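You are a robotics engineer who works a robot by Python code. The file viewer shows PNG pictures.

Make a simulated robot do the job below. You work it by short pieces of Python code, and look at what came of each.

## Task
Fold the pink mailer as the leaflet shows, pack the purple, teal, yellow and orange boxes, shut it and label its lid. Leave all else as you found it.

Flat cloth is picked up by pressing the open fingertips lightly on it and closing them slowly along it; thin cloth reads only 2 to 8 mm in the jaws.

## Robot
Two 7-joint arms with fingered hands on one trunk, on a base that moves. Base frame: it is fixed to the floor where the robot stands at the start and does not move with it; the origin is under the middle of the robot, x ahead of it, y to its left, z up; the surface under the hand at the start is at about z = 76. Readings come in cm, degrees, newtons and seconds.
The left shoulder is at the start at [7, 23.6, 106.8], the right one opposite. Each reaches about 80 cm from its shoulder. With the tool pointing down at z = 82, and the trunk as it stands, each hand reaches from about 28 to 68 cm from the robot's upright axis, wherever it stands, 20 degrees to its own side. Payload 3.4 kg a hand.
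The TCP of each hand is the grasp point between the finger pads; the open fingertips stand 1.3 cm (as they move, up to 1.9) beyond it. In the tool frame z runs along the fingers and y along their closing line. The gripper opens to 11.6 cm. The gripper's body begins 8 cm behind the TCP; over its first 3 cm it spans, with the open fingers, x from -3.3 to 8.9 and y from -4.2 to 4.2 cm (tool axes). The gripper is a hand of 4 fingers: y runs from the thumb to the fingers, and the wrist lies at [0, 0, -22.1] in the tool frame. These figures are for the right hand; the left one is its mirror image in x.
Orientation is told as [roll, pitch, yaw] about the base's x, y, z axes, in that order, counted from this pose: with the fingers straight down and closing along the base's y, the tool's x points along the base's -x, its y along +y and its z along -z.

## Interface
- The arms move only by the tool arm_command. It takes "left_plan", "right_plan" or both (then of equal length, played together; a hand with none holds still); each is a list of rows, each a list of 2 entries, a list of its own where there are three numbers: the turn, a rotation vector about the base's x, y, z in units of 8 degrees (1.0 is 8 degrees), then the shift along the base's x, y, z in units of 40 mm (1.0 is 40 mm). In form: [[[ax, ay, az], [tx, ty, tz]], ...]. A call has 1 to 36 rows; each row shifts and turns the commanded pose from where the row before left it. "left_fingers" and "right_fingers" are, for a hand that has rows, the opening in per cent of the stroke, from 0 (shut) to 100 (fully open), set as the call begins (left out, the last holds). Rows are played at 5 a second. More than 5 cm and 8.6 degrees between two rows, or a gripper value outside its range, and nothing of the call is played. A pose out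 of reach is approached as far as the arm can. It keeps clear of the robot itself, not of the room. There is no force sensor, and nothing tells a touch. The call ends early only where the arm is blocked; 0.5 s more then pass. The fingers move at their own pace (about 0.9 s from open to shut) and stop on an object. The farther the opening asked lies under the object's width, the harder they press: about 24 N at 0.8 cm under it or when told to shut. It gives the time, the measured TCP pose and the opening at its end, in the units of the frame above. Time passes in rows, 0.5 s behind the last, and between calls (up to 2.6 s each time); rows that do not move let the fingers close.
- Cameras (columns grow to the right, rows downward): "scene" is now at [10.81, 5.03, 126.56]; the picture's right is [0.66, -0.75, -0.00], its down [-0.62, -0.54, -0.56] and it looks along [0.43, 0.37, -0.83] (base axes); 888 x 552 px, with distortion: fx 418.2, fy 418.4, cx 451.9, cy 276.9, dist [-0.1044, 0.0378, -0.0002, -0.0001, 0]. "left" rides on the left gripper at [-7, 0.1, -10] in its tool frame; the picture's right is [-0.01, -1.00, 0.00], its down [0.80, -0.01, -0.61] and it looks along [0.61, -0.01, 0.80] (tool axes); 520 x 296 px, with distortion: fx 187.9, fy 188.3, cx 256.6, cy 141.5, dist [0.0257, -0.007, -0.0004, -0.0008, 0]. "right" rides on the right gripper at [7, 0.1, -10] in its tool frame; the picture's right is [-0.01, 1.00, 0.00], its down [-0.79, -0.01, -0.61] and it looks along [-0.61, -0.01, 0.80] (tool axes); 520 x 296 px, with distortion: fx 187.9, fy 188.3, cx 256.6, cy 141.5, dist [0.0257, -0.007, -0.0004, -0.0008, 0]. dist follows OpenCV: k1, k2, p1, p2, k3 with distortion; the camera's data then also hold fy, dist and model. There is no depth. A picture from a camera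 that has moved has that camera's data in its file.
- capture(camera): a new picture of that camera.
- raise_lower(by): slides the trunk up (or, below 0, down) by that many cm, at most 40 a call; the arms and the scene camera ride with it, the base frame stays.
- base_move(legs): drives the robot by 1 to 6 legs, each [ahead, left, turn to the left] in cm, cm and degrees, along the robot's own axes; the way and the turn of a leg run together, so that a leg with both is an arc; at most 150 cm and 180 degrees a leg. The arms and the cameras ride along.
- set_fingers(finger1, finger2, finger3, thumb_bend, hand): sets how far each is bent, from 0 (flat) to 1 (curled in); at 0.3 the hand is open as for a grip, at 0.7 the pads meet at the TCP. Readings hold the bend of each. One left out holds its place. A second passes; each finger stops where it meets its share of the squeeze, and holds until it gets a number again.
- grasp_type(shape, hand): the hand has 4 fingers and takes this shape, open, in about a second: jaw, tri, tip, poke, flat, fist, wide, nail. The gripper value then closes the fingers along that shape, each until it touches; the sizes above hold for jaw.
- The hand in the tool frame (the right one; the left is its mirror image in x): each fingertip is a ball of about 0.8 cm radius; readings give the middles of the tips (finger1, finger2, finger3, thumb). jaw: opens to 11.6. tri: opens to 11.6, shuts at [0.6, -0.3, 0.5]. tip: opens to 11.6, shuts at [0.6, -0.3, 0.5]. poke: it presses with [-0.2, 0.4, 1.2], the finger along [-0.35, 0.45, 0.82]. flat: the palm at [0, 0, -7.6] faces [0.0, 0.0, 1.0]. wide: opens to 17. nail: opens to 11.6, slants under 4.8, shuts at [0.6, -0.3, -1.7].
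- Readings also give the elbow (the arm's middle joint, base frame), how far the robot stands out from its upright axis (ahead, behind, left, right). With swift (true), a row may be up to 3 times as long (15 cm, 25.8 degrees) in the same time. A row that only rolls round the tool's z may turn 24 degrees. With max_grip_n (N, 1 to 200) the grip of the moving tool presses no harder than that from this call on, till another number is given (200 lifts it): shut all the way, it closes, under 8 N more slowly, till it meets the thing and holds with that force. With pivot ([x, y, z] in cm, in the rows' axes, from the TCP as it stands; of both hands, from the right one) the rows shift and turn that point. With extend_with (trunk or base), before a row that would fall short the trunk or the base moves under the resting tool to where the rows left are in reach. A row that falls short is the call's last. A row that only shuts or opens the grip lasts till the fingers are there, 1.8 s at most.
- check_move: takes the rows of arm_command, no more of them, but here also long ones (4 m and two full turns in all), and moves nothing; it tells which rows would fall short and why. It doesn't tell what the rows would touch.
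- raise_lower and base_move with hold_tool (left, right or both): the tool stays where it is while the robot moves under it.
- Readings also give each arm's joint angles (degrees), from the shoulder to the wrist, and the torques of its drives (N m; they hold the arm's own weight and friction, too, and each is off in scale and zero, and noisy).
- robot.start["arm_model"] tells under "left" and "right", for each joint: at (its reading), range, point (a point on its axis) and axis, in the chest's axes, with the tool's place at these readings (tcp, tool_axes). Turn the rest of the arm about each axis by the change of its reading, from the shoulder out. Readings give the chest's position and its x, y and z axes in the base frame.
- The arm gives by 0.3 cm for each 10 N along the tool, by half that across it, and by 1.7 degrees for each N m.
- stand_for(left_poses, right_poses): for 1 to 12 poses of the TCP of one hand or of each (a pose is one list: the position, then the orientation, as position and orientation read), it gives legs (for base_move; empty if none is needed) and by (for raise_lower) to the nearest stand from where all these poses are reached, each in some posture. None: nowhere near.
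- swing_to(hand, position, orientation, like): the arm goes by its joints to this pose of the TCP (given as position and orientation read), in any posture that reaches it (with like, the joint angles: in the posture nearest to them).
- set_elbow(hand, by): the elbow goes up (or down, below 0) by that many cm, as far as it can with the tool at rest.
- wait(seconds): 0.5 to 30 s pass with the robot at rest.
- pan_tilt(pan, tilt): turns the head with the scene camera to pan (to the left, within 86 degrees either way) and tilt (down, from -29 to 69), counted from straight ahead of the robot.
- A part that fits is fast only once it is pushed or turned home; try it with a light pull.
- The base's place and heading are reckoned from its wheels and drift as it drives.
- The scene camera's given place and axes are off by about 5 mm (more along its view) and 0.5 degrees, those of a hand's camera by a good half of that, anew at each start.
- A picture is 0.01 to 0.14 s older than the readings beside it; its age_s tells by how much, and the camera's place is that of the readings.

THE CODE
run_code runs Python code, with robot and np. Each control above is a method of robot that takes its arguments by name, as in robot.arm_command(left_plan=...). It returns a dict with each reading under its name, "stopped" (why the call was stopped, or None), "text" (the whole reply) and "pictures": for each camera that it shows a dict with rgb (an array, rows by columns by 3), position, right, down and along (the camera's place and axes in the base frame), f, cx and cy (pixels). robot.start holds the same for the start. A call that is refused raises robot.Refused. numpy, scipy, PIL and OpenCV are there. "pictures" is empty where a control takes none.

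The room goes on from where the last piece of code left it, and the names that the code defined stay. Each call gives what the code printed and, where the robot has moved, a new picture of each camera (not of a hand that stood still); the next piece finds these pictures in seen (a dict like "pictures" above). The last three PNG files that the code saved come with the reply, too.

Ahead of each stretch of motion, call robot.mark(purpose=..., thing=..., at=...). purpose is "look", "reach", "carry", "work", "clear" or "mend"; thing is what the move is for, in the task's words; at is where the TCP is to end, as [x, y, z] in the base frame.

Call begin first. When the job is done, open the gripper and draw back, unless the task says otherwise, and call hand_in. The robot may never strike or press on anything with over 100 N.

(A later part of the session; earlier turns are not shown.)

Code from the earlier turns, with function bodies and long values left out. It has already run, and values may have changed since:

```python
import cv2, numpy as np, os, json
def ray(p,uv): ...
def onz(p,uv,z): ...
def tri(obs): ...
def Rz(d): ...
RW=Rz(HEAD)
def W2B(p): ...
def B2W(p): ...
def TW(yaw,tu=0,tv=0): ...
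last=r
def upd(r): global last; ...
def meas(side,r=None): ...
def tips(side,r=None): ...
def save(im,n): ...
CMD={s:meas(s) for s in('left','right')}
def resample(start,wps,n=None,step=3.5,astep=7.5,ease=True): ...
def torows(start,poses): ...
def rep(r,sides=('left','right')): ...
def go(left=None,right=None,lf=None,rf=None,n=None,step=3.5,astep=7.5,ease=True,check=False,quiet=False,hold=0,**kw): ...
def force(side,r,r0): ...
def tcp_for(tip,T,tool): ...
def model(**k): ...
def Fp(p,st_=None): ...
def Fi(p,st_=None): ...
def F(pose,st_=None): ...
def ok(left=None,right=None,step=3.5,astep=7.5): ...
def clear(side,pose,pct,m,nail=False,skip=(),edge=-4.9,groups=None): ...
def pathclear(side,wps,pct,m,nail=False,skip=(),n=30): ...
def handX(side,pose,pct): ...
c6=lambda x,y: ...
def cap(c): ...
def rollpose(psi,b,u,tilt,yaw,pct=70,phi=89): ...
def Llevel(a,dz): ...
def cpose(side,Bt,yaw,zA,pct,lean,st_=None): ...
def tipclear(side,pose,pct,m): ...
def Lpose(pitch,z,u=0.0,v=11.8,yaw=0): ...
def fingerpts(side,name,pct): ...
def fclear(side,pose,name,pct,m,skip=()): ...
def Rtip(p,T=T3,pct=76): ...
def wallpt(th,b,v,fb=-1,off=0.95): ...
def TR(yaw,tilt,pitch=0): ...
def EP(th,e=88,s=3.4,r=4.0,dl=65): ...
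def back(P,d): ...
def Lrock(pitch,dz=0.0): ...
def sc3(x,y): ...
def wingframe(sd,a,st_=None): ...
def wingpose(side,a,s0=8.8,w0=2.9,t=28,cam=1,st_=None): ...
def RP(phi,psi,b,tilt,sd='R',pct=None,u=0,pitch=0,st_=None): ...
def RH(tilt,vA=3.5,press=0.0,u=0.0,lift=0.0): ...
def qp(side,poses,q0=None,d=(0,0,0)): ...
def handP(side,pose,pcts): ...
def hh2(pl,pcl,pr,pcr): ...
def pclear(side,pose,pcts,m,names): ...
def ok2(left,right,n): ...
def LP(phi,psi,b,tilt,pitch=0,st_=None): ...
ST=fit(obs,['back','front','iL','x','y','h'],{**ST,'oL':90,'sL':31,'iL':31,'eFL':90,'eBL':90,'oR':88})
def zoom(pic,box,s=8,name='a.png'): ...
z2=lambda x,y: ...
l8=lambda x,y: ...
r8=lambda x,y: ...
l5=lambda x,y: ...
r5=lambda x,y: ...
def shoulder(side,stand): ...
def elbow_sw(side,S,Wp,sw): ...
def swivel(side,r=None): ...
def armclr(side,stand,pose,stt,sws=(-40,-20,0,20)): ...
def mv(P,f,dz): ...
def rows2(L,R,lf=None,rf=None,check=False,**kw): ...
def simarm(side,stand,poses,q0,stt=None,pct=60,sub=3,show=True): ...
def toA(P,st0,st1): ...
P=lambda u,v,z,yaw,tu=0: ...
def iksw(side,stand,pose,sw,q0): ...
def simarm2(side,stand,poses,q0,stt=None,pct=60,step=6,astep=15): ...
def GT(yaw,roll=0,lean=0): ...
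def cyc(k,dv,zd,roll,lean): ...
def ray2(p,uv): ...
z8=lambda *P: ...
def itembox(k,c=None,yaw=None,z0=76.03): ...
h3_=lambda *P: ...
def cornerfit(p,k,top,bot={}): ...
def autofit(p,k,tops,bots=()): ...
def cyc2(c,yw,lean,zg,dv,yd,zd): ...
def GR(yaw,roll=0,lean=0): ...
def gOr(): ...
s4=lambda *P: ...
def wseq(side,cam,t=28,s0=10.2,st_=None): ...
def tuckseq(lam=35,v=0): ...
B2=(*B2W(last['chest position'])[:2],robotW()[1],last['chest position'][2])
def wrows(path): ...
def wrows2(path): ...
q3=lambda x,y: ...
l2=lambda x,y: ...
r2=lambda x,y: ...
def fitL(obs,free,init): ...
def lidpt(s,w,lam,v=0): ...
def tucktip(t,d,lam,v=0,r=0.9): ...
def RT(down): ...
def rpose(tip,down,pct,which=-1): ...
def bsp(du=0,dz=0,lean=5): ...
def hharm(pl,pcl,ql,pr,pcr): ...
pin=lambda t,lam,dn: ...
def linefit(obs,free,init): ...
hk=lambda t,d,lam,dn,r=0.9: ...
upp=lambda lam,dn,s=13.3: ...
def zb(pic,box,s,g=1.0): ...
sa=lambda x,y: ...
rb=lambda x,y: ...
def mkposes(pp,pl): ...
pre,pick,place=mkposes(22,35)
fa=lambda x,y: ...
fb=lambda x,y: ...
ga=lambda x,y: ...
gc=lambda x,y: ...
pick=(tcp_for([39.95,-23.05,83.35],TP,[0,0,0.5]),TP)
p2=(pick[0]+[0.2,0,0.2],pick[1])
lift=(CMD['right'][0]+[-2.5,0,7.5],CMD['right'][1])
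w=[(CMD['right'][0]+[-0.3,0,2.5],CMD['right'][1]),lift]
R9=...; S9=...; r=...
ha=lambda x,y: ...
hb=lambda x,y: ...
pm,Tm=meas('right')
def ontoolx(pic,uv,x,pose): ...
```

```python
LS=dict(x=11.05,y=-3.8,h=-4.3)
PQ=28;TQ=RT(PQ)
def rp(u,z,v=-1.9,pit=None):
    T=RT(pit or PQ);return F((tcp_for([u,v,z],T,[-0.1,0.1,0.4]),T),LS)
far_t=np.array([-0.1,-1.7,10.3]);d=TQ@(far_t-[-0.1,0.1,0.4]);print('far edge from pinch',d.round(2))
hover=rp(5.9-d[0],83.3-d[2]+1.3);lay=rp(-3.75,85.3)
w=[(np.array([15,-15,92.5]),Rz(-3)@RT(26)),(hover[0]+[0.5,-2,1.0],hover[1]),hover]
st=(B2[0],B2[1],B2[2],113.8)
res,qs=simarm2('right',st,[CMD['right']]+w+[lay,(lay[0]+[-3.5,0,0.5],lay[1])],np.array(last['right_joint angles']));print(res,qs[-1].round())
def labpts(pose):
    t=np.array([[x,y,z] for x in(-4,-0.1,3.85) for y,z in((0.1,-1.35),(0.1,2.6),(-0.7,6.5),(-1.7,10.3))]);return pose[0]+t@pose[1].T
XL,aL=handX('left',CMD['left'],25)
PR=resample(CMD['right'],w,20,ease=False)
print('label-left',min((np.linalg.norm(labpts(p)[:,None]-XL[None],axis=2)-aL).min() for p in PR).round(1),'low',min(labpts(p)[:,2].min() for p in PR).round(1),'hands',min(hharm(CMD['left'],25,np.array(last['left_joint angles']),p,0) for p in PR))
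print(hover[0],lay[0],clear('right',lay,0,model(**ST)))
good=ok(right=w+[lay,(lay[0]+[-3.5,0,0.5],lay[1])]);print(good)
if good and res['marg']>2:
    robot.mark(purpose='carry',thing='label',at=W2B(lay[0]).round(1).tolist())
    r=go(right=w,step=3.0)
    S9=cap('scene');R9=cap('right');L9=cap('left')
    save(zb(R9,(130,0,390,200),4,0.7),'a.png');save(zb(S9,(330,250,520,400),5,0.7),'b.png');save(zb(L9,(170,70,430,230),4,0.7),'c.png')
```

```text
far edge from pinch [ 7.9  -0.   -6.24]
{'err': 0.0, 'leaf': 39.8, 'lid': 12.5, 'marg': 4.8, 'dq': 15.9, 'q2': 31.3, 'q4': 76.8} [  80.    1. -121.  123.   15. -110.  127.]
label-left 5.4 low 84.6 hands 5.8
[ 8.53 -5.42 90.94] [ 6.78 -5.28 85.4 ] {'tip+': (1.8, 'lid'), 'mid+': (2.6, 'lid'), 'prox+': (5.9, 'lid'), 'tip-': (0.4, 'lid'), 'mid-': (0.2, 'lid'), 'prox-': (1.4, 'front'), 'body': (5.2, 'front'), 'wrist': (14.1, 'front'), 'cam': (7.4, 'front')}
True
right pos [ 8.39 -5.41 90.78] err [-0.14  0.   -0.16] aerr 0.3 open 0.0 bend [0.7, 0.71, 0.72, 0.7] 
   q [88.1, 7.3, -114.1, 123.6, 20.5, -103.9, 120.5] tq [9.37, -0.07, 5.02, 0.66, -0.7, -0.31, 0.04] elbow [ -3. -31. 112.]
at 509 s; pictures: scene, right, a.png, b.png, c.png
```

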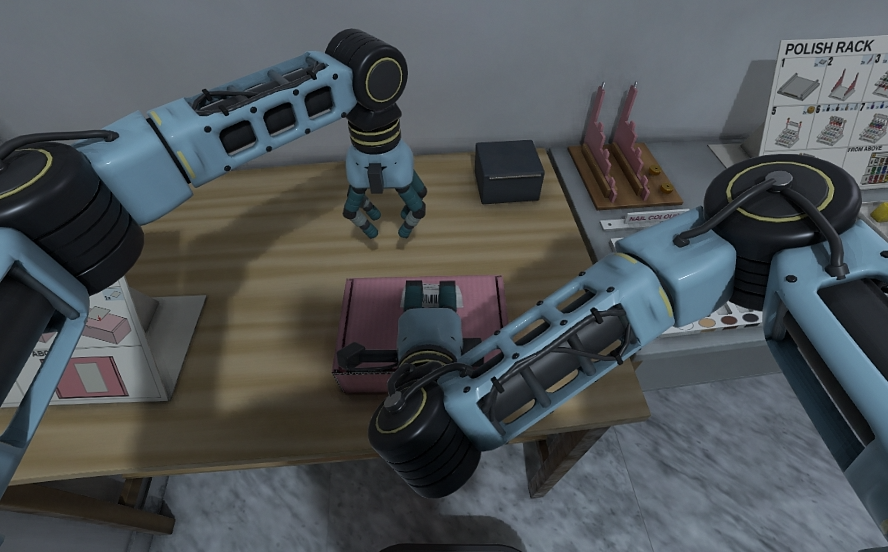

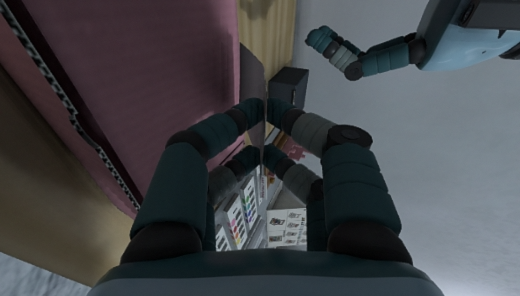

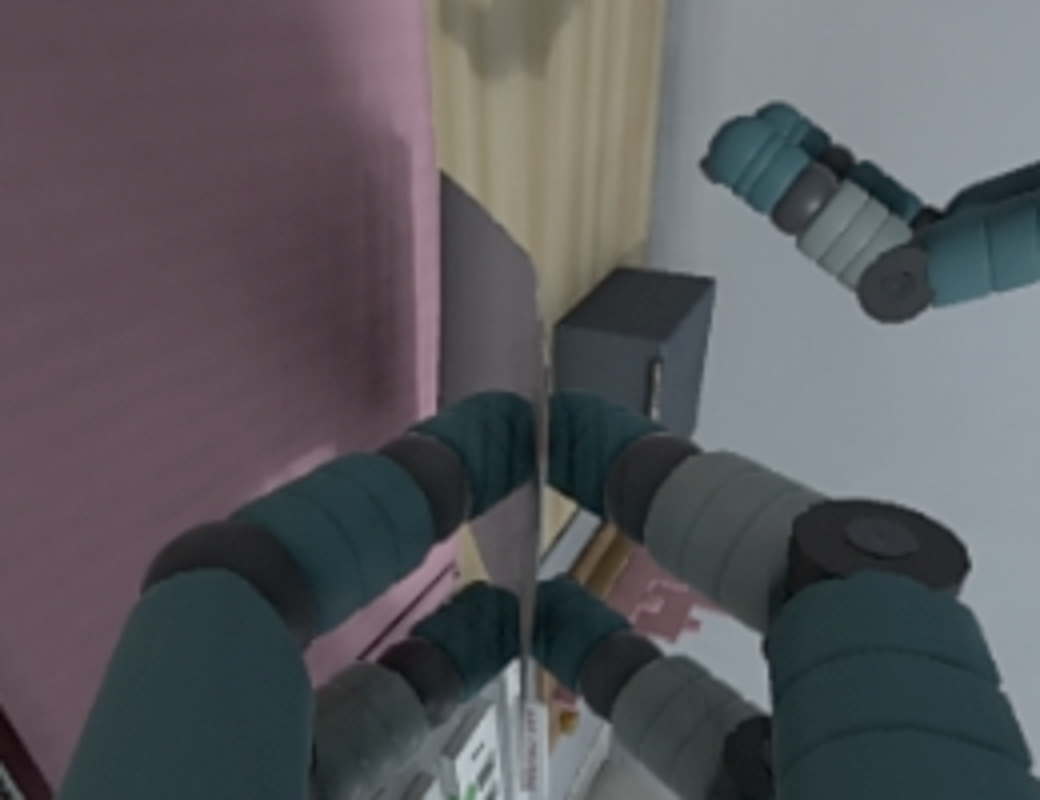

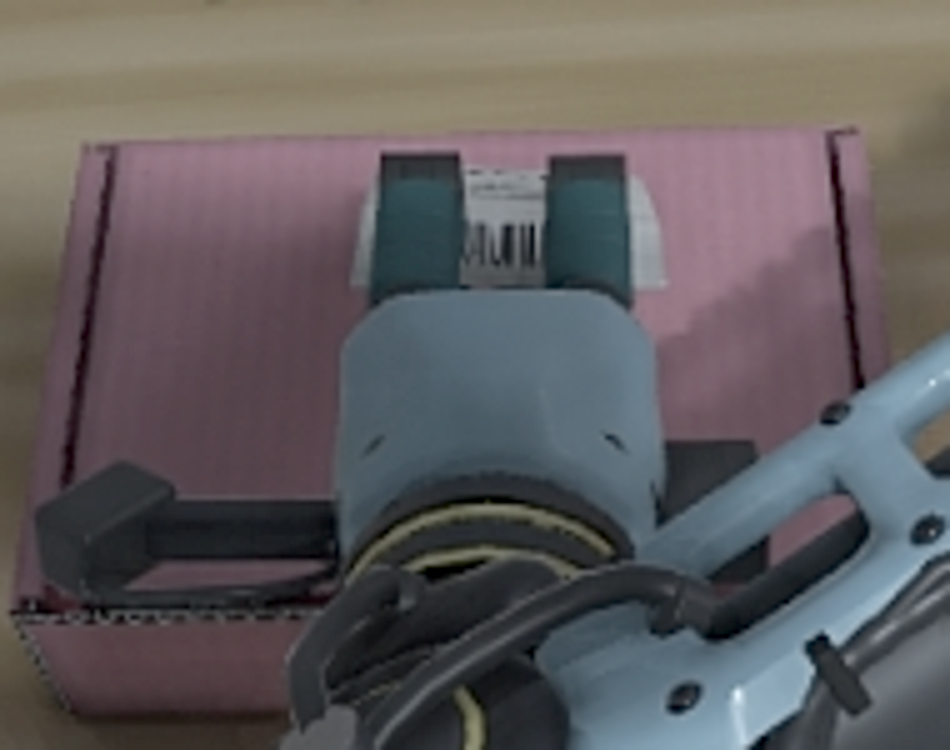

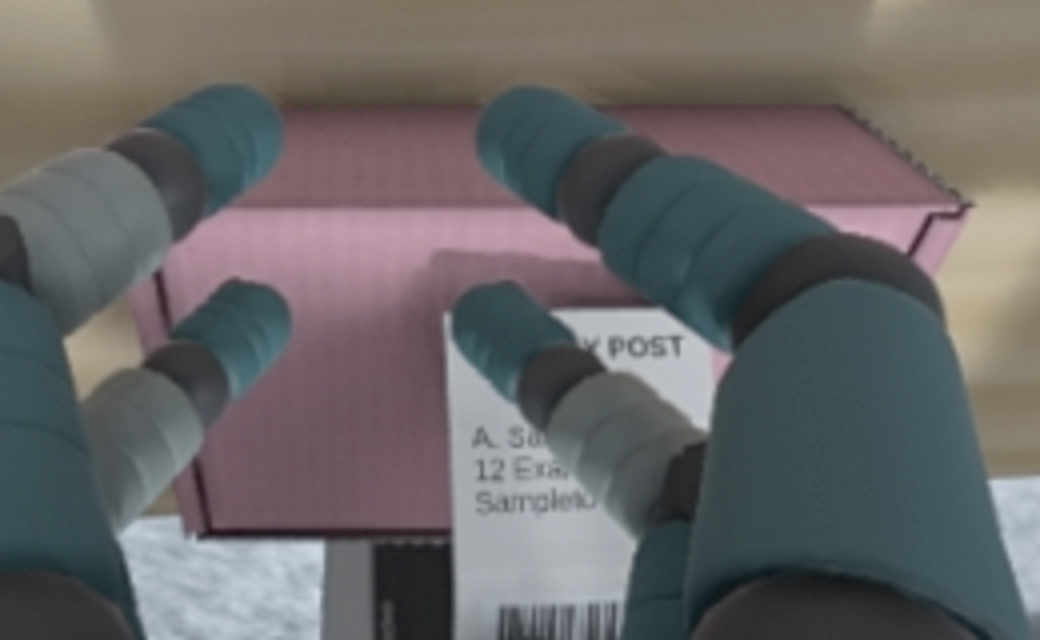

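```python
hc=lambda x,y:(170+x/4-0.5,70+y/4-0.5)
X,e=tri([(R9,ha(441,169)),(L9,hc(444,313))]);print(Fi(B2W(X),LS).round(2),e)
z=B2W(X)[2]
print('far edge',[Fi(B2W(onz(L9,hc(*p),z)),LS).round(2) for p in((444,313),(660,309))])
print('hinge',[Fi(B2W(onz(L9,hc(*p),83.3)),LS).round(2) for p in((240,207),(570,206),(930,205))])
print('front',[Fi(B2W(onz(L9,hc(*p),83.0)),LS).round(2) for p in((212,529),(445,529))])
hs=lambda x,y:(330+x/5-0.5,250+y/5-0.5)
pm,Tm=meas('right');zz=(pm+Tm@[0,0.1,-1.35])[2]
print('near corners',[Fi(B2W(onz(S9,hs(*p),zz)),LS).round(2) for p in((351,286),(667,287))],'tool pred',Fi(pm+Tm@[3.85,0.1,-1.35],LS).round(2))
```

```text
[ 5.07  2.21 84.72] [np.float64(1.3633478227869544), np.float64(0.9618183529614226)]
far edge [array([ 5.09,  2.32, 84.72]), array([ 5.25, -3.68, 84.72])]
hinge [array([ 7.69,  8.  , 83.3 ]), array([ 7.73, -1.07, 83.3 ]), array([  7.74, -10.75,  83.3 ])]
front [array([-7.52, 10.51, 83.  ]), array([-7.48,  1.17, 83.  ])]
near corners [array([-3.5 ,  2.45, 91.5 ]), array([-3.73, -5.27, 91.5 ])] tool pred [-3.68  2.04 91.48]
at 509 s; pictures: none, as the robot has not moved
```

```python
VV=-2.1
Rw=[rp(-1.35,90.2,VV),rp(-1.4,89.4,VV),rp(-2.4,87.9,VV),rp(-2.95,86.6,VV),rp(-3.25,85.55,VV)]
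def lp(u,z,v=-1.9): return F(([u,v,z],TW(0)),LS)
Lw=[lp(8.5,90.5,-0.5),lp(4.5,88.0),lp(3.5,86.2)]
n=9
PL=resample(CMD['left'],Lw,n);PR=resample(CMD['right'],Rw,n)
for a,b in zip(PL,PR):
    pin=Fi(b[0]+b[1]@[-0.1,0.1,0.4],LS);far=np.array([5.8,pin[1],max(83.3,pin[2]-6)])
    X=np.array([Fp(pin+(far-pin)*t+[0,dv,0.4],LS) for t in np.linspace(0,1,8) for dv in(-4,-2,0,2,4)]);XL,aL=handX('left',a,25)
    print(hharm(a,25,np.array(last['left_joint angles']),b,0),(np.linalg.norm(X[:,None]-XL[None],axis=2)-aL).min().round(1),end=' | ')
if ok2(Lw,Rw,n):
    robot.mark(purpose='carry',thing='label',at=W2B(Rw[-1][0]).round(1).tolist())
    r=go(left=Lw,right=Rw,n=n)
    S9=cap('scene');R9=cap('right');L9=cap('left')
    save(zb(R9,(130,0,390,200),4,0.7),'a.png');save(zb(S9,(330,250,520,400),5,0.7),'b.png');save(zb(L9,(130,40,390,240),4,0.7),'c.png')
```

```text
9.0 5.7 | 7.8 5.5 | 7.1 5.4 | 6.8 5.0 | 6.0 4.0 | 4.9 3.0 | 3.9 1.9 | 3.1 0.8 | 2.9 0.3 | every row is in reach
left pos [14.38 -6.04 86.32] err [-0.01 -0.08  0.12] aerr 0.4 open 3.0 bend [0.6, 0.6, 0.6, 0.6] 
   q [84.1, 16.9, -91.4, 83.2, 84.6, -86.5, 158.2] tq [15.19, -0.01, 5.0, 1.26, -0.02, 0.03, -0.09] elbow [  2.  22. 111.]
right pos [ 7.14 -5.47 85.58] err [-0.12  0.05 -0.07] aerr 0.3 open 0.0 bend [0.7, 0.71, 0.72, 0.7] 
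   q [83.1, 4.3, -121.2, 119.7, 15.1, -103.4, 125.5] tq [8.68, -0.67, 4.97, 1.44, -0.35, -0.26, 0.02] elbow [ -3. -30. 109.]
at 511 s; pictures: scene, right, left, a.png, b.png, c.png
```

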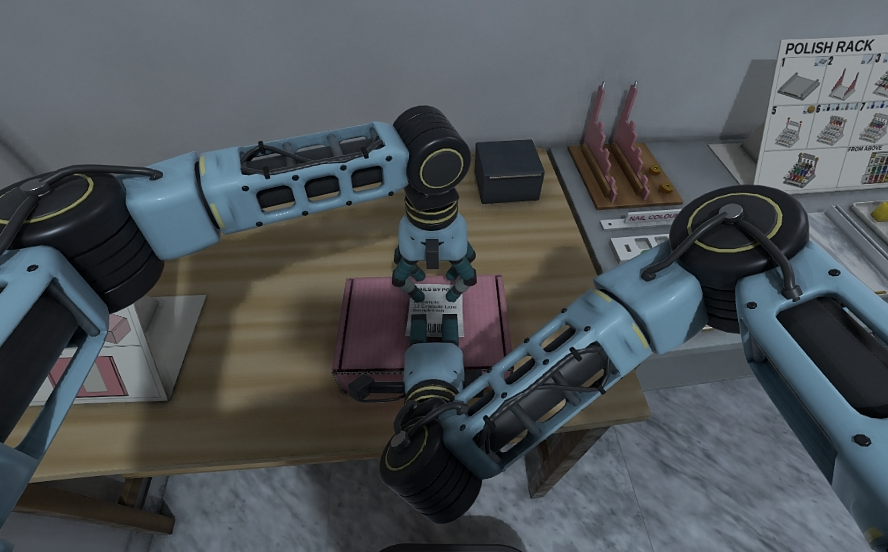

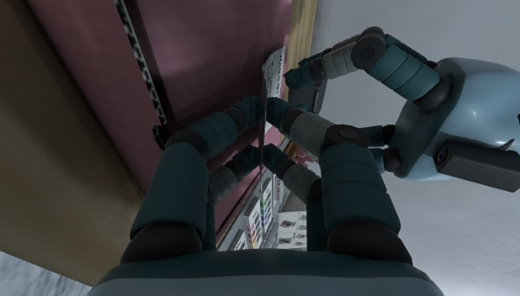

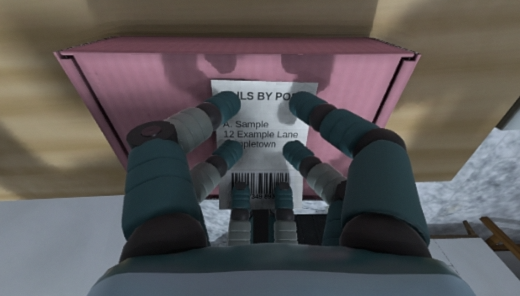

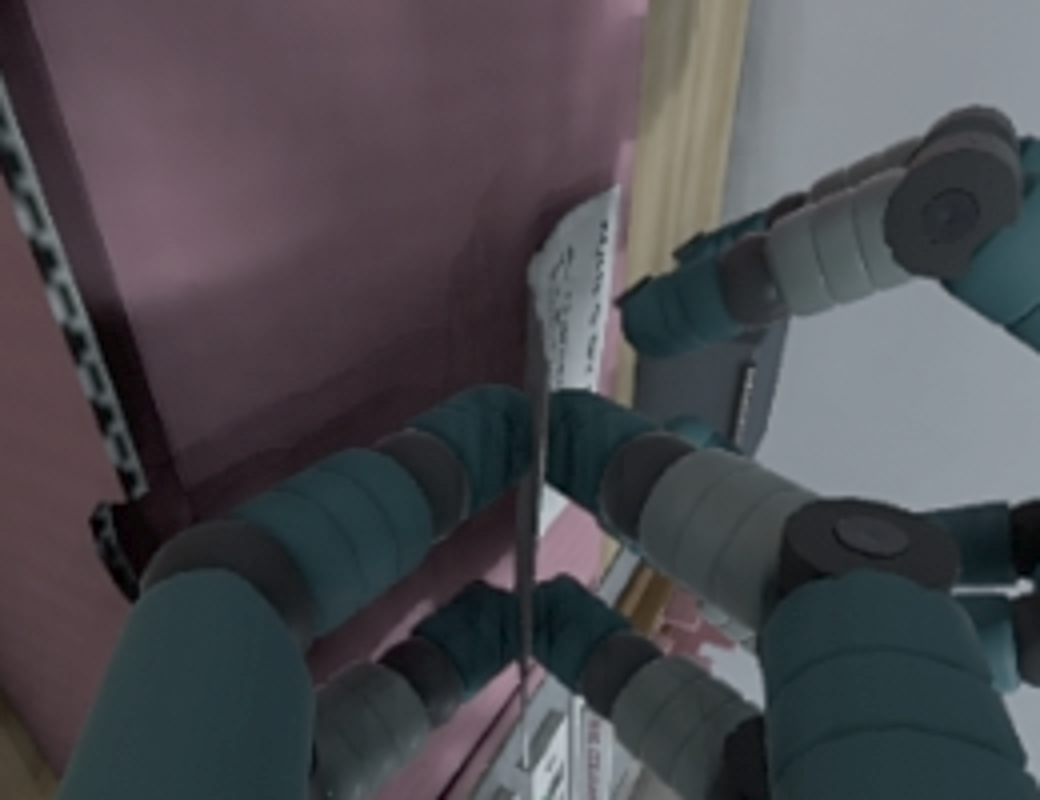

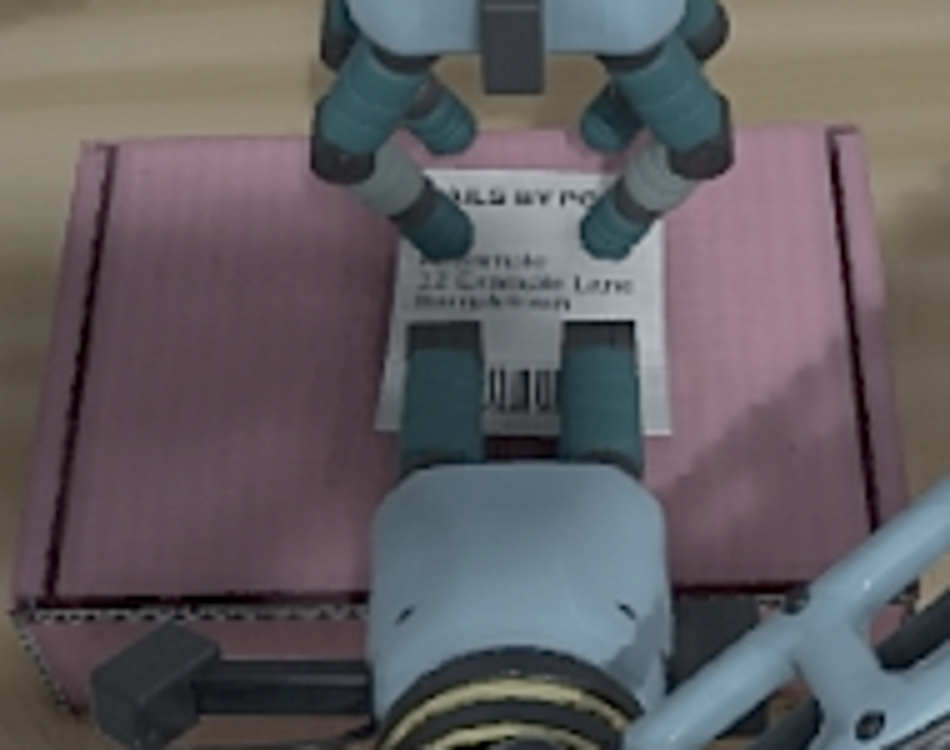

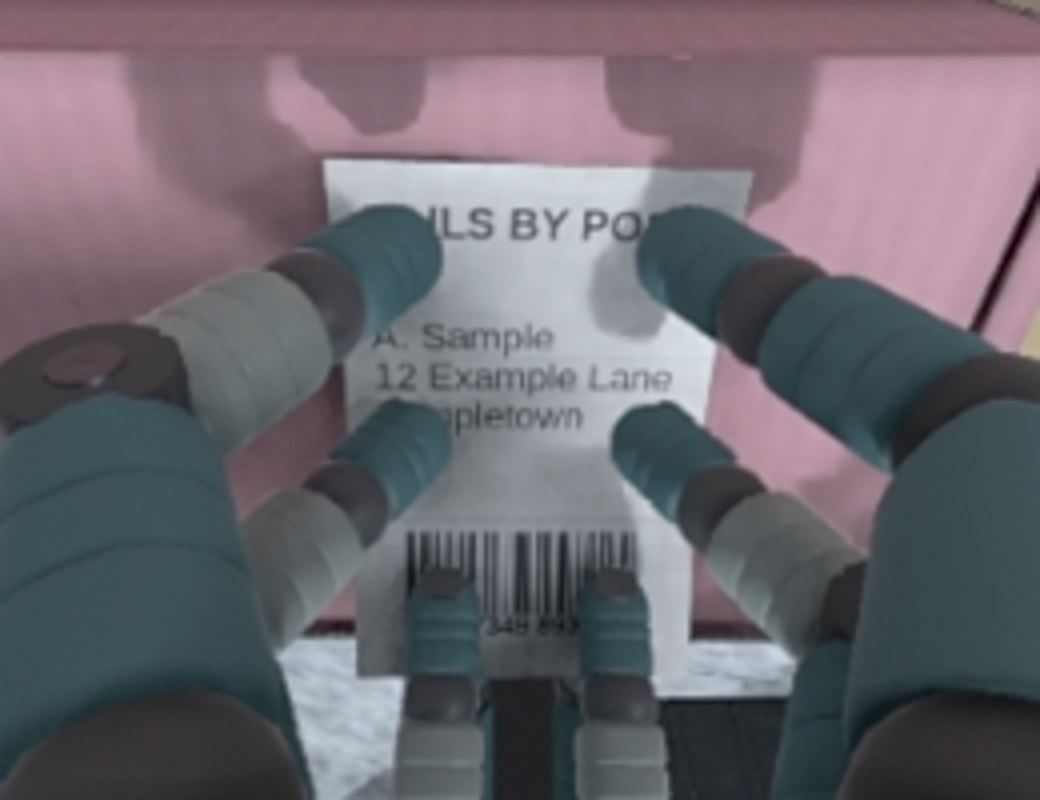

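```python
hc=lambda x,y:(130+x/4-0.5,40+y/4-0.5)
print('far edge',[Fi(B2W(onz(L9,hc(*p),83.35)),LS).round(2) for p in((323,159),(753,172))])
print('hinge',[Fi(B2W(onz(L9,hc(*p),83.3)),LS).round(2) for p in((10,52),(500,53),(1030,54))])
X,e=tri([(R9,ha(621,184)),(L9,hc(323,159))]);print('tri far-left',Fi(B2W(X),LS).round(2),e)
X,e=tri([(S9,hs(668,172)),(L9,hc(753,172))]);print('tri far-right',Fi(B2W(X),LS).round(2),e)
print([Fi(t,LS).round(2) for t in tips('left')]);print([Fi(t,LS).round(2) for t in tips('right')])
save(zb(R9,(250,35,310,110),12,0.6),'a.png')
```

```text
far edge [array([ 5.94,  1.68, 83.35]), array([ 5.8 , -5.79, 83.35])]
hinge [array([ 7.54,  6.41, 83.3 ]), array([ 7.65, -1.37, 83.3 ]), array([ 7.69, -9.77, 83.3 ])]
tri far-left [ 5.91  1.61 83.29] [np.float64(1.0487513772114794), np.float64(1.320072981970192)]
tri far-right [ 5.81 -5.84 83.35] [np.float64(0.3317464465613499), np.float64(0.718828663024364)]
[array([ 5.36,  0.2 , 85.89]), array([ 1.56,  0.27, 85.93]), array([ 1.6 , -4.16, 85.96]), array([ 5.37, -4.22, 85.89])]
[array([-2.93, -0.03, 85.98]), array([-3.09, -3.83, 86.06]), array([-3.98, -3.75, 85.05]), array([-3.47, -0.1 , 84.98])]
at 511 s; pictures: a.png
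```

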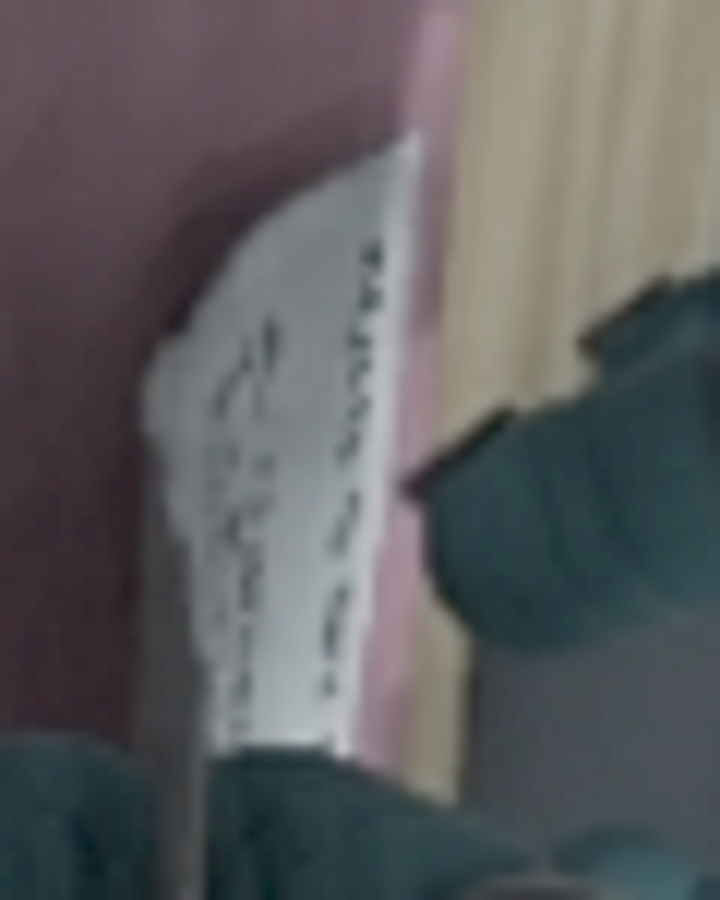

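```python
def lp(u,z,v=-2.0,tu=2): return F(([u,v,z],TW(0,tu)),LS)
rb0=last
p=lp(3.1,84.1)
if ok(left=[p]):
    robot.mark(purpose='work',thing='label',at=W2B(p[0]).round(1).tolist())
    r=go(left=[lp(3.1,85.0),p],n=4)
    print(force('left',r,rb0).round(1),[Fi(t,LS).round(2) for t in tips('left')])
    S9=cap('scene');R9=cap('right');L9=cap('left')
    save(zb(R9,(130,0,390,200),4,0.7),'a.png');save(zb(S9,(330,250,520,400),5,0.7),'b.png');save(zb(L9,(130,40,390,240),4,0.7),'c.png')
```

```text
left pos [13.85 -6.1  84.71] err [-0.14 -0.07  0.61] aerr 0.6 open 3.04 bend [0.6, 0.6, 0.61, 0.6] 
   q [82.4, 17.3, -92.5, 85.0, 81.8, -84.3, 159.9] tq [8.4, -0.48, 1.61, 0.13, -0.25, 0.17, -0.1] elbow [  2.  22. 110.]
[  1.1  -1.3 -15.2] [array([ 4.85,  0.1 , 84.33]), array([ 1.05,  0.17, 84.26]), array([ 1.09, -4.26, 84.3 ]), array([ 4.86, -4.32, 84.34])]
at 513 s; pictures: scene, left, a.png, b.png, c.png
```

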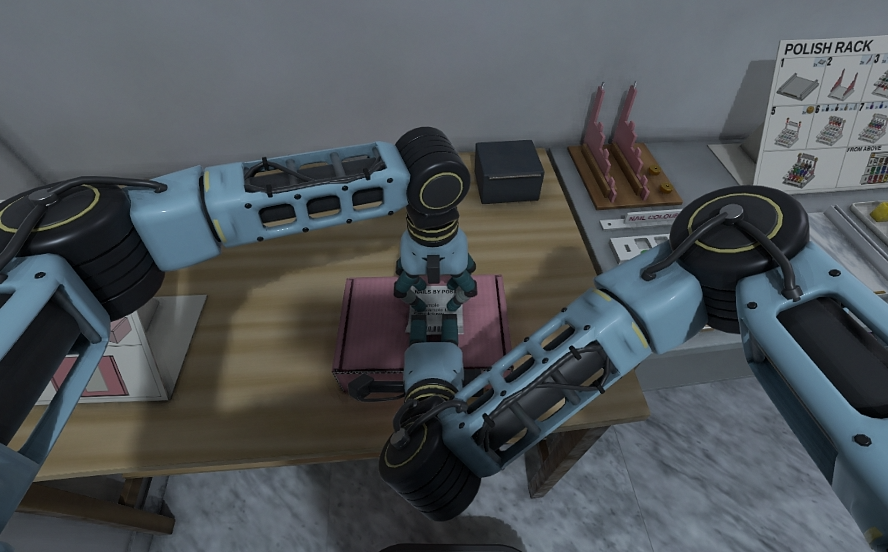

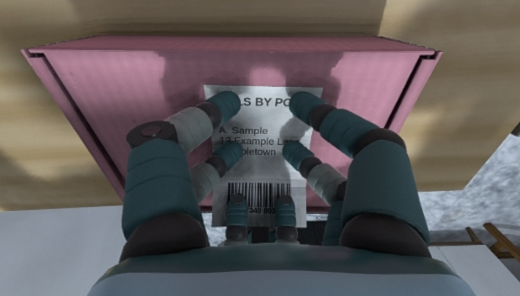

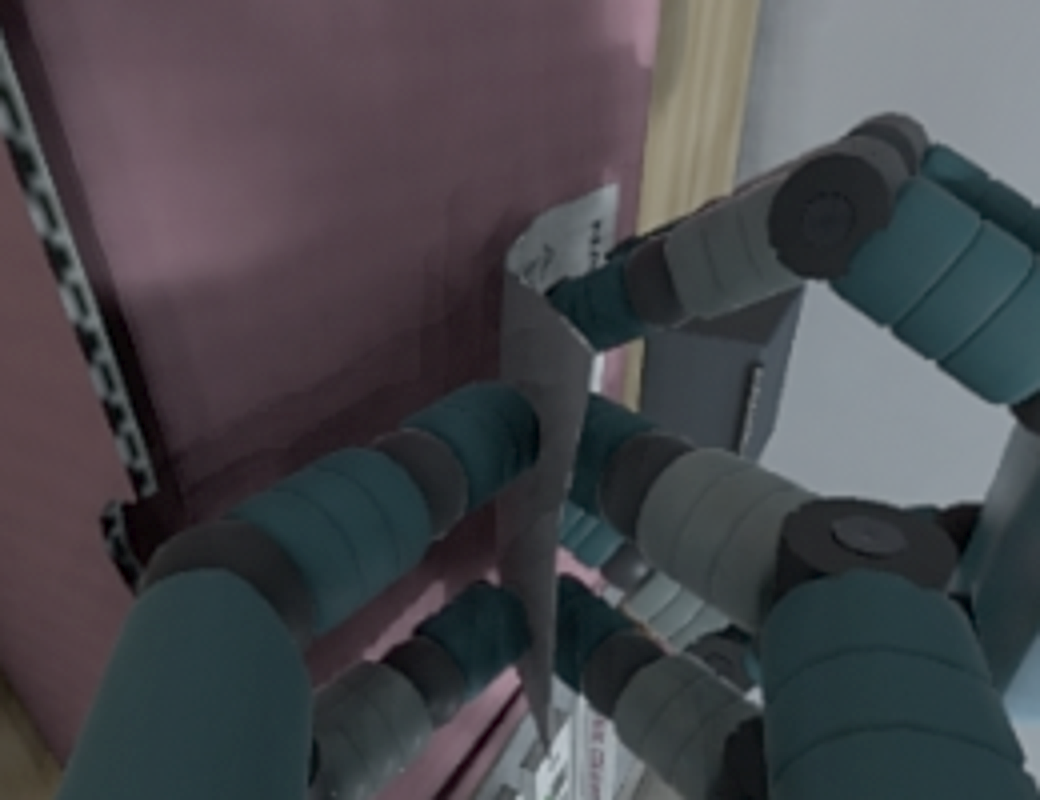

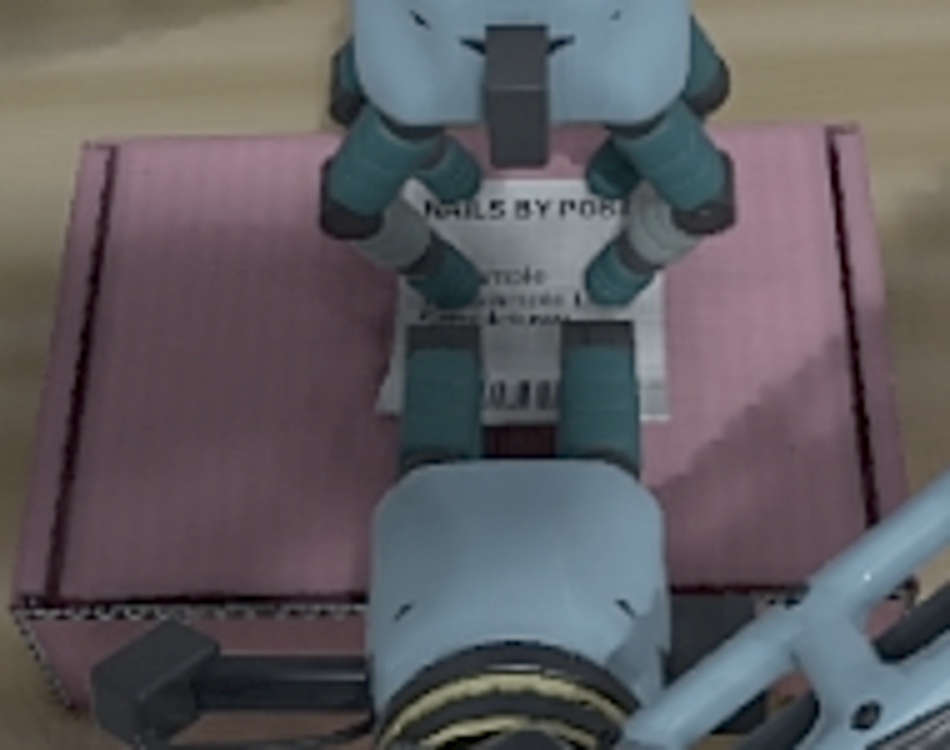

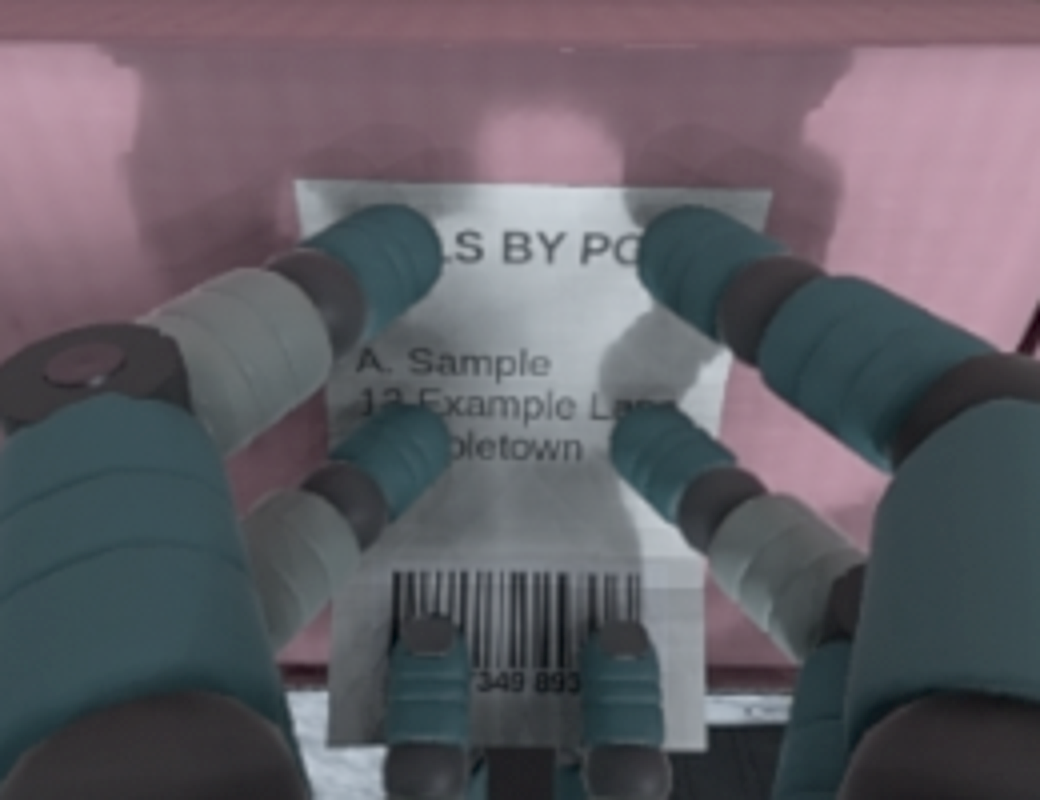

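```python
c=CMD['right']
Rw=[(c[0]+Rz(-4.3)@[-1.5,0,0.35],c[1]),(c[0]+Rz(-4.3)@[-4.0,0,0.6],c[1]),(c[0]+[-4.5,-5,3.0],Rz(-3)@RT(40)),(np.array([3.,-17,91]),RT(58)),(np.array([7.,-28,92]),RT(70))]
res,qs=simarm2('right',st,[c]+Rw,np.array(last['right_joint angles']));print(res,qs[-1].round())
print(pathclear('right',Rw,10,model(**ST)))
print(min(hharm(CMD['left'],25,np.array(last['left_joint angles']),p,10) for p in resample(c,Rw,20,ease=False)))
good=ok(right=Rw);print(good)
print(resample(c,Rw,None,2.8),[p[0].round(1) for p in resample(c,Rw,resample(c,Rw,None,2.8),2.8)][:5])
```

```text
{'err': 0.0, 'leaf': 39.6, 'lid': 14.8, 'marg': 1.0, 'dq': 18.9, 'q2': 65.0, 'q4': 118.9} [  99.   65. -102.  131.   73.  -75.   63.]
{'tip-': (0.4, 'lid'), 'mid-': (0.3, 'tuck')}
3.6
True
12 [array([ 6. , -5.4, 85.9]), array([ 3.4, -5.2, 86.2]), array([ 3.1, -7.4, 87.2]), array([ 2.8, -9.8, 88.3]), array([  2.8, -12.2,  89.3])]
at 513 s; pictures: scene
```

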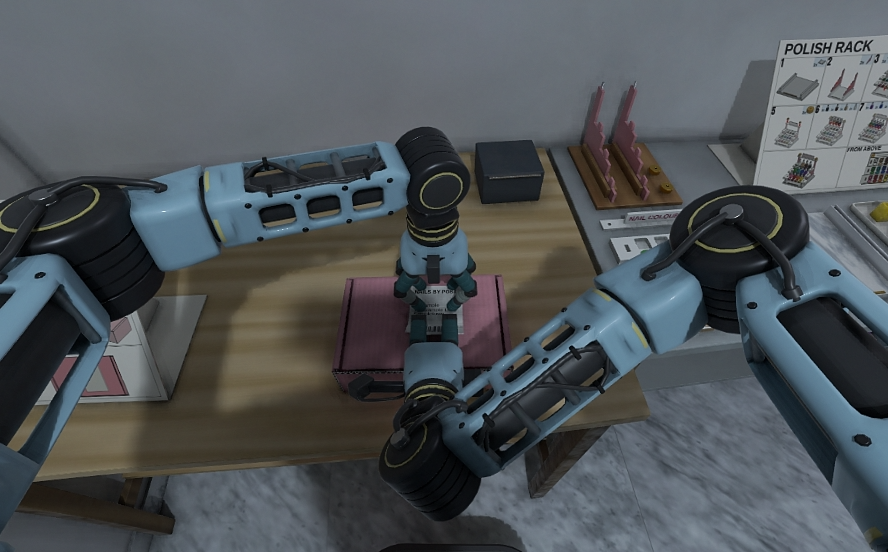

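```python
Rw=[(c[0]+Rz(-4.3)@[-1.5,0,0.35],c[1]),(c[0]+Rz(-4.3)@[-3.8,0,0.6],c[1]),(c[0]+[-4.0,-4.5,2.8],Rz(-3)@RT(40)),(np.array([6.5,-17,91]),RT(56)),(np.array([11.,-28,92]),RT(68))]
res,qs=simarm2('right',st,[c]+Rw,np.array(last['right_joint angles']));print(res,qs[-1].round())
hh=min(hharm(CMD['left'],25,np.array(last['left_joint angles']),p,10) for p in resample(c,Rw,20,ease=False));print(hh)
poses=[(c[0]+[0,0,0.2],c[1]),Rw[0],Rw[1]]+resample(Rw[1],Rw[2:],resample(Rw[1],Rw[2:]))
rows=torows(c,poses);t=robot.check_move(right_plan=rows)['text'];print(t[:100],len(rows))
if t.startswith('every row') and res['marg']>2 and hh>2:
    robot.mark(purpose='clear',thing='label',at=W2B(Rw[-1][0]).round(1).tolist())
    r=upd(robot.arm_command(right_plan=rows,right_fingers=11));CMD['right']=poses[-1];rep(r)
    S9=cap('scene');R9=cap('right');L9=cap('left')
    save(zb(S9,(330,250,520,400),5,0.7),'b.png');save(zb(L9,(130,40,390,240),4,0.7),'c.png')
```

```text
{'err': 0.0, 'leaf': 39.6, 'lid': 14.8, 'marg': 5.7, 'dq': 20.3, 'q2': 60.2, 'q4': 118.9} [ 100.   60. -103.  123.   72.  -72.   61.]
3.5
every row is in reach
right fingertips at the last pose, as now bent (base frame): [[44.9, -1.8, 91. 12
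left pos [13.93 -6.23 84.46] err [-0.07 -0.2   0.36] aerr 0.2 open 2.87 bend [0.6, 0.6, 0.6, 0.6] 
   q [82.1, 17.5, -92.4, 85.3, 81.2, -84.1, 160.0] tq [11.11, -0.26, 2.76, 0.93, -0.19, 0.32, -0.03] elbow [  2.  22. 110.]
right pos [ 10.85 -27.74  91.63] err [-0.15  0.26 -0.37] aerr 0.3 open 1.3 bend [0.66, 0.66, 0.66, 0.65] 
   q [102.9, 60.1, -106.7, 124.0, 72.6, -70.5, 61.4] tq [8.9, -1.9, 6.16, -0.61, -0.2, 0.19, 0.03] elbow [-16. -51. 117.]
at 516 s; pictures: scene, right, b.png, c.png
```

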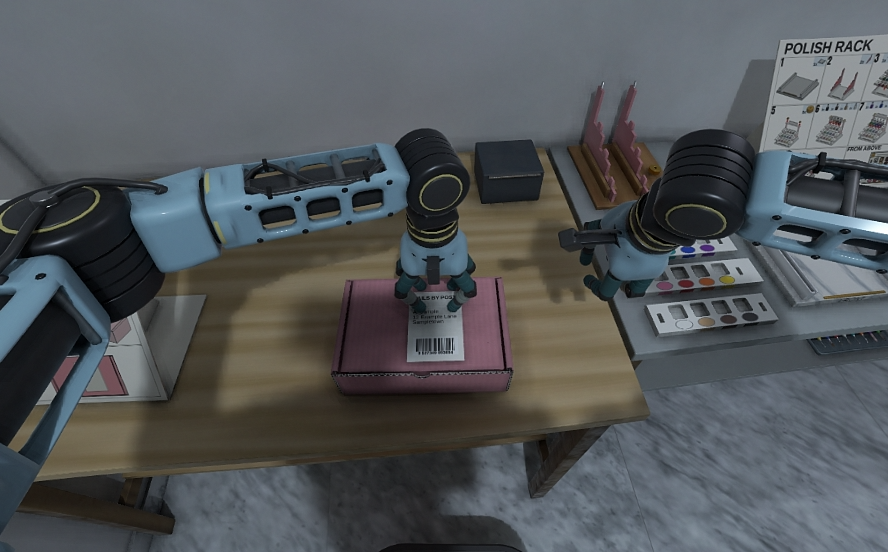

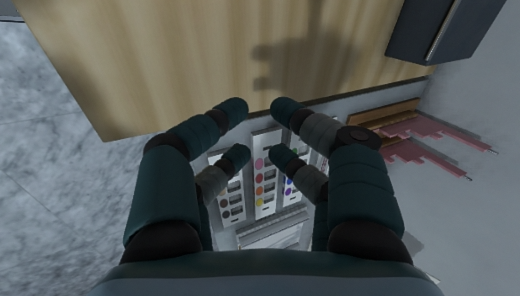

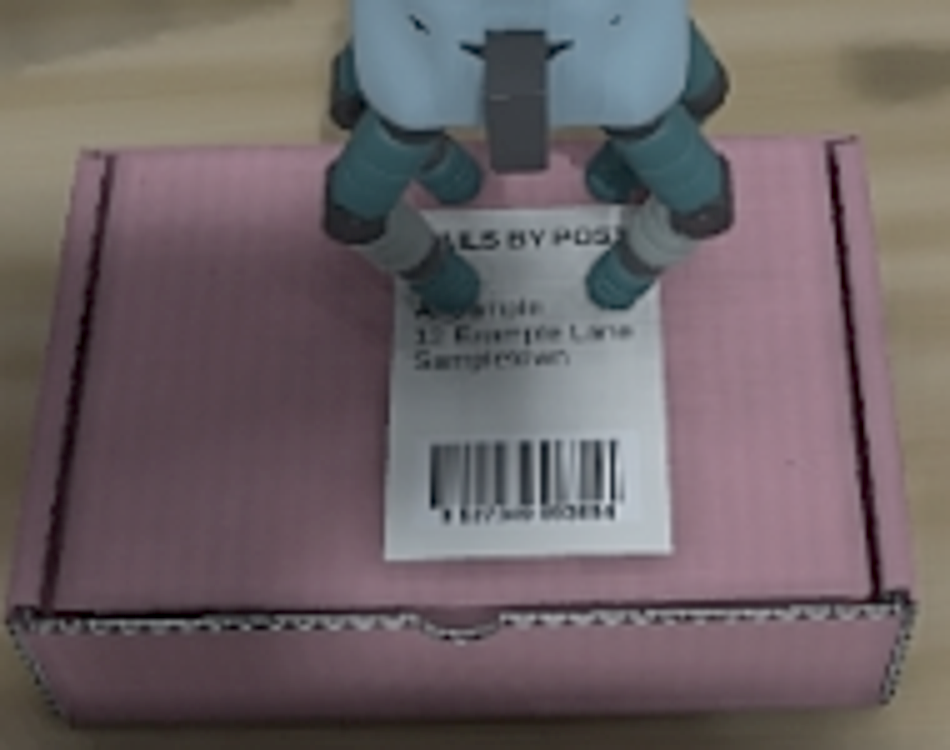

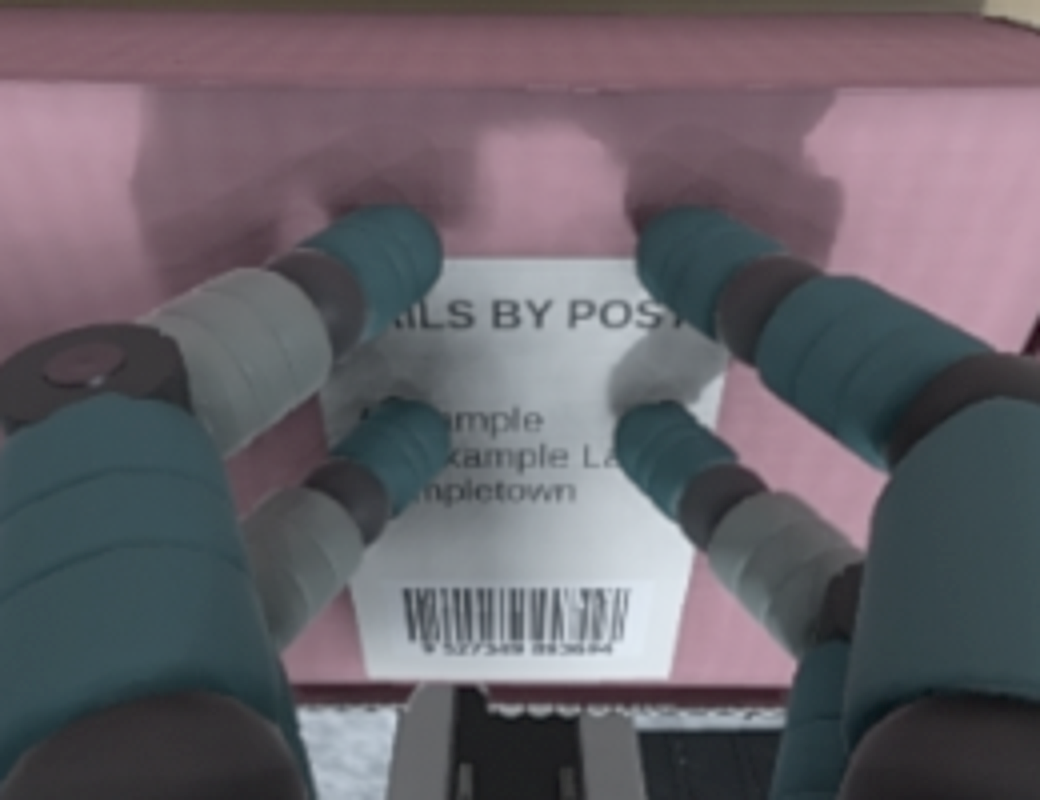

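```python
f=lambda pic,cv,p,z:Fi(B2W(onz(pic,cv(*p),z)),LS).round(2)
print('L hinge',[f(L9,hc,p,83.3) for p in((10,81),(500,88),(1030,86))])
print('L far edge',[f(L9,hc,p,83.25) for p in((450,259),(635,260))])
print('L near corners',[f(L9,hc,p,82.9) for p in((369,677),(668,679))],'lid front',[f(L9,hc,p,82.8) for p in((300,686),(780,686))])
print('S lid',[f(S9,hs,p,z) for p,z in(((113,150),83.3),((827,137),83.3),((868,594),82.8),((56,609),82.8))])
print('S label',[f(S9,hs,p,z) for p,z in(((385,560),82.9),((673,552),82.9),((430,210),83.25),((620,206),83.25))])
print(force('left',last,rb0).round(1),[Fi(t,LS).round(2) for t in tips('left')])
save(zb(L9,(0,0,520,296),2,0.7),'a.png')
```

```text
L hinge [array([ 7.25,  5.24, 83.3 ]), array([ 7.25, -1.57, 83.3 ]), array([ 7.29, -8.99, 83.3 ])]
L far edge [array([ 4.64, -0.76, 83.25]), array([ 4.64, -3.76, 83.25])]
L near corners [array([-7.01,  1.76, 82.9 ]), array([-7.06, -5.88, 82.9 ])] lid front [array([-7.53,  3.61, 82.8 ]), array([-7.46, -8.86, 82.8 ])]
S lid [array([ 7.08, 11.05, 83.3 ]), array([  6.99, -10.91,  83.3 ]), array([ -8.07, -10.72,  82.8 ]), array([-7.99, 10.93, 82.8 ])]
S label [array([-6.76,  2.17, 82.9 ]), array([-6.72, -5.57, 82.9 ]), array([ 4.59,  1.22, 83.25]), array([ 4.58, -4.47, 83.25])]
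[ 1.1 -1.5 -9.7] [array([ 4.93, -0.03, 84.09]), array([ 1.2 ,  0.1 , 83.93]), array([ 1.17, -4.48, 83.89]), array([ 4.99, -4.52, 84.  ])]
at 516 s; pictures: a.png
```

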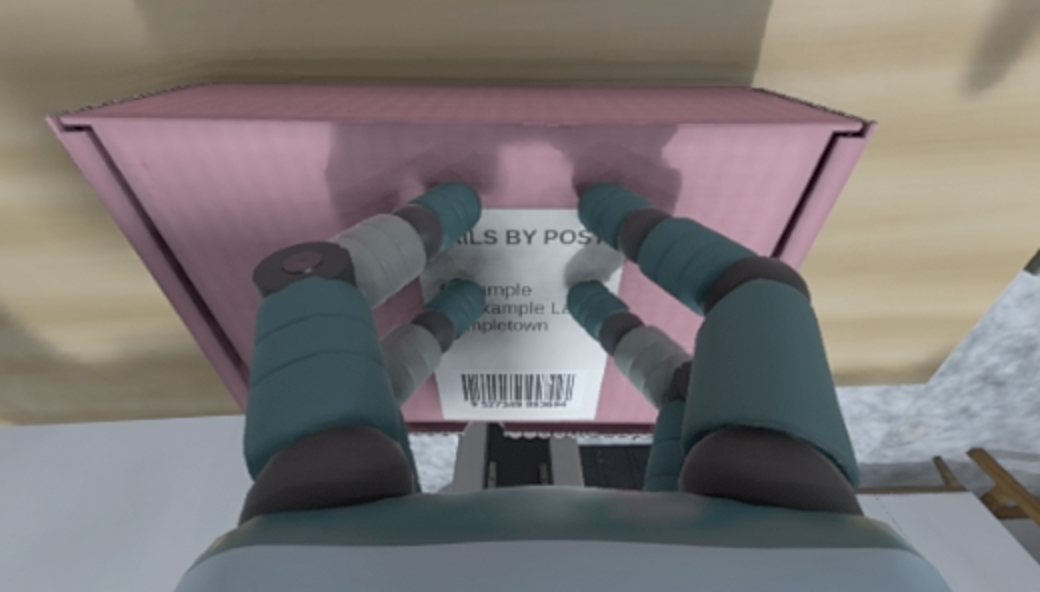

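```python
robot.mark(purpose='work',thing='label',at=W2B(lp(-3.6,83.85)[0]).round(1).tolist())
def hop(u0,z0,u1,z1):
    w=[lp(u0-0.1,z0+1.3,tu=2.3),lp((u0+u1)/2,z0+1.7,tu=2.3),lp(u1,z1+1.2,tu=2.5),lp(u1,z1+0.45,tu=2.5),lp(u1,z1,tu=2.5),lp(u1,z1,tu=2.5),lp(u1,z1,tu=2.5)]
    rows=torows(CMD['left'],w);t=robot.check_move(left_plan=rows)['text']
    assert t.startswith('every row'),t
    r=upd(robot.arm_command(left_plan=rows));CMD['left']=w[-1];rep(r,['left'])
    print(force('left',r,rb0).round(1),[Fi(t,LS).round(2) for t in tips('left')]);return r
r=hop(3.1,84.1,0.9,84.0)
L1_=cap('left')
print('L hinge/far edge picture taken')
save(zb(L1_,(130,20,390,240),4,0.7),'a.png')
```

```text
left pos [11.67 -6.08 84.4 ] err [-0.13 -0.22  0.4 ] aerr 0.3 open 3.08 bend [0.6, 0.6, 0.6, 0.59] 
   q [82.2, 19.3, -93.5, 91.6, 80.3, -83.6, 164.7] tq [10.38, -1.02, 2.97, 0.97, 0.2, -0.04, -0.11] elbow [  2.  23. 110.]
[-1.1 -0.8 -9.4] [array([ 2.67, -0.05, 84.04]), array([-1.11,  0.02, 83.91]), array([-1.07, -4.55, 83.93]), array([ 2.73, -4.56, 84.06])]
L hinge/far edge picture taken
at 518 s; pictures: scene, left, a.png
```

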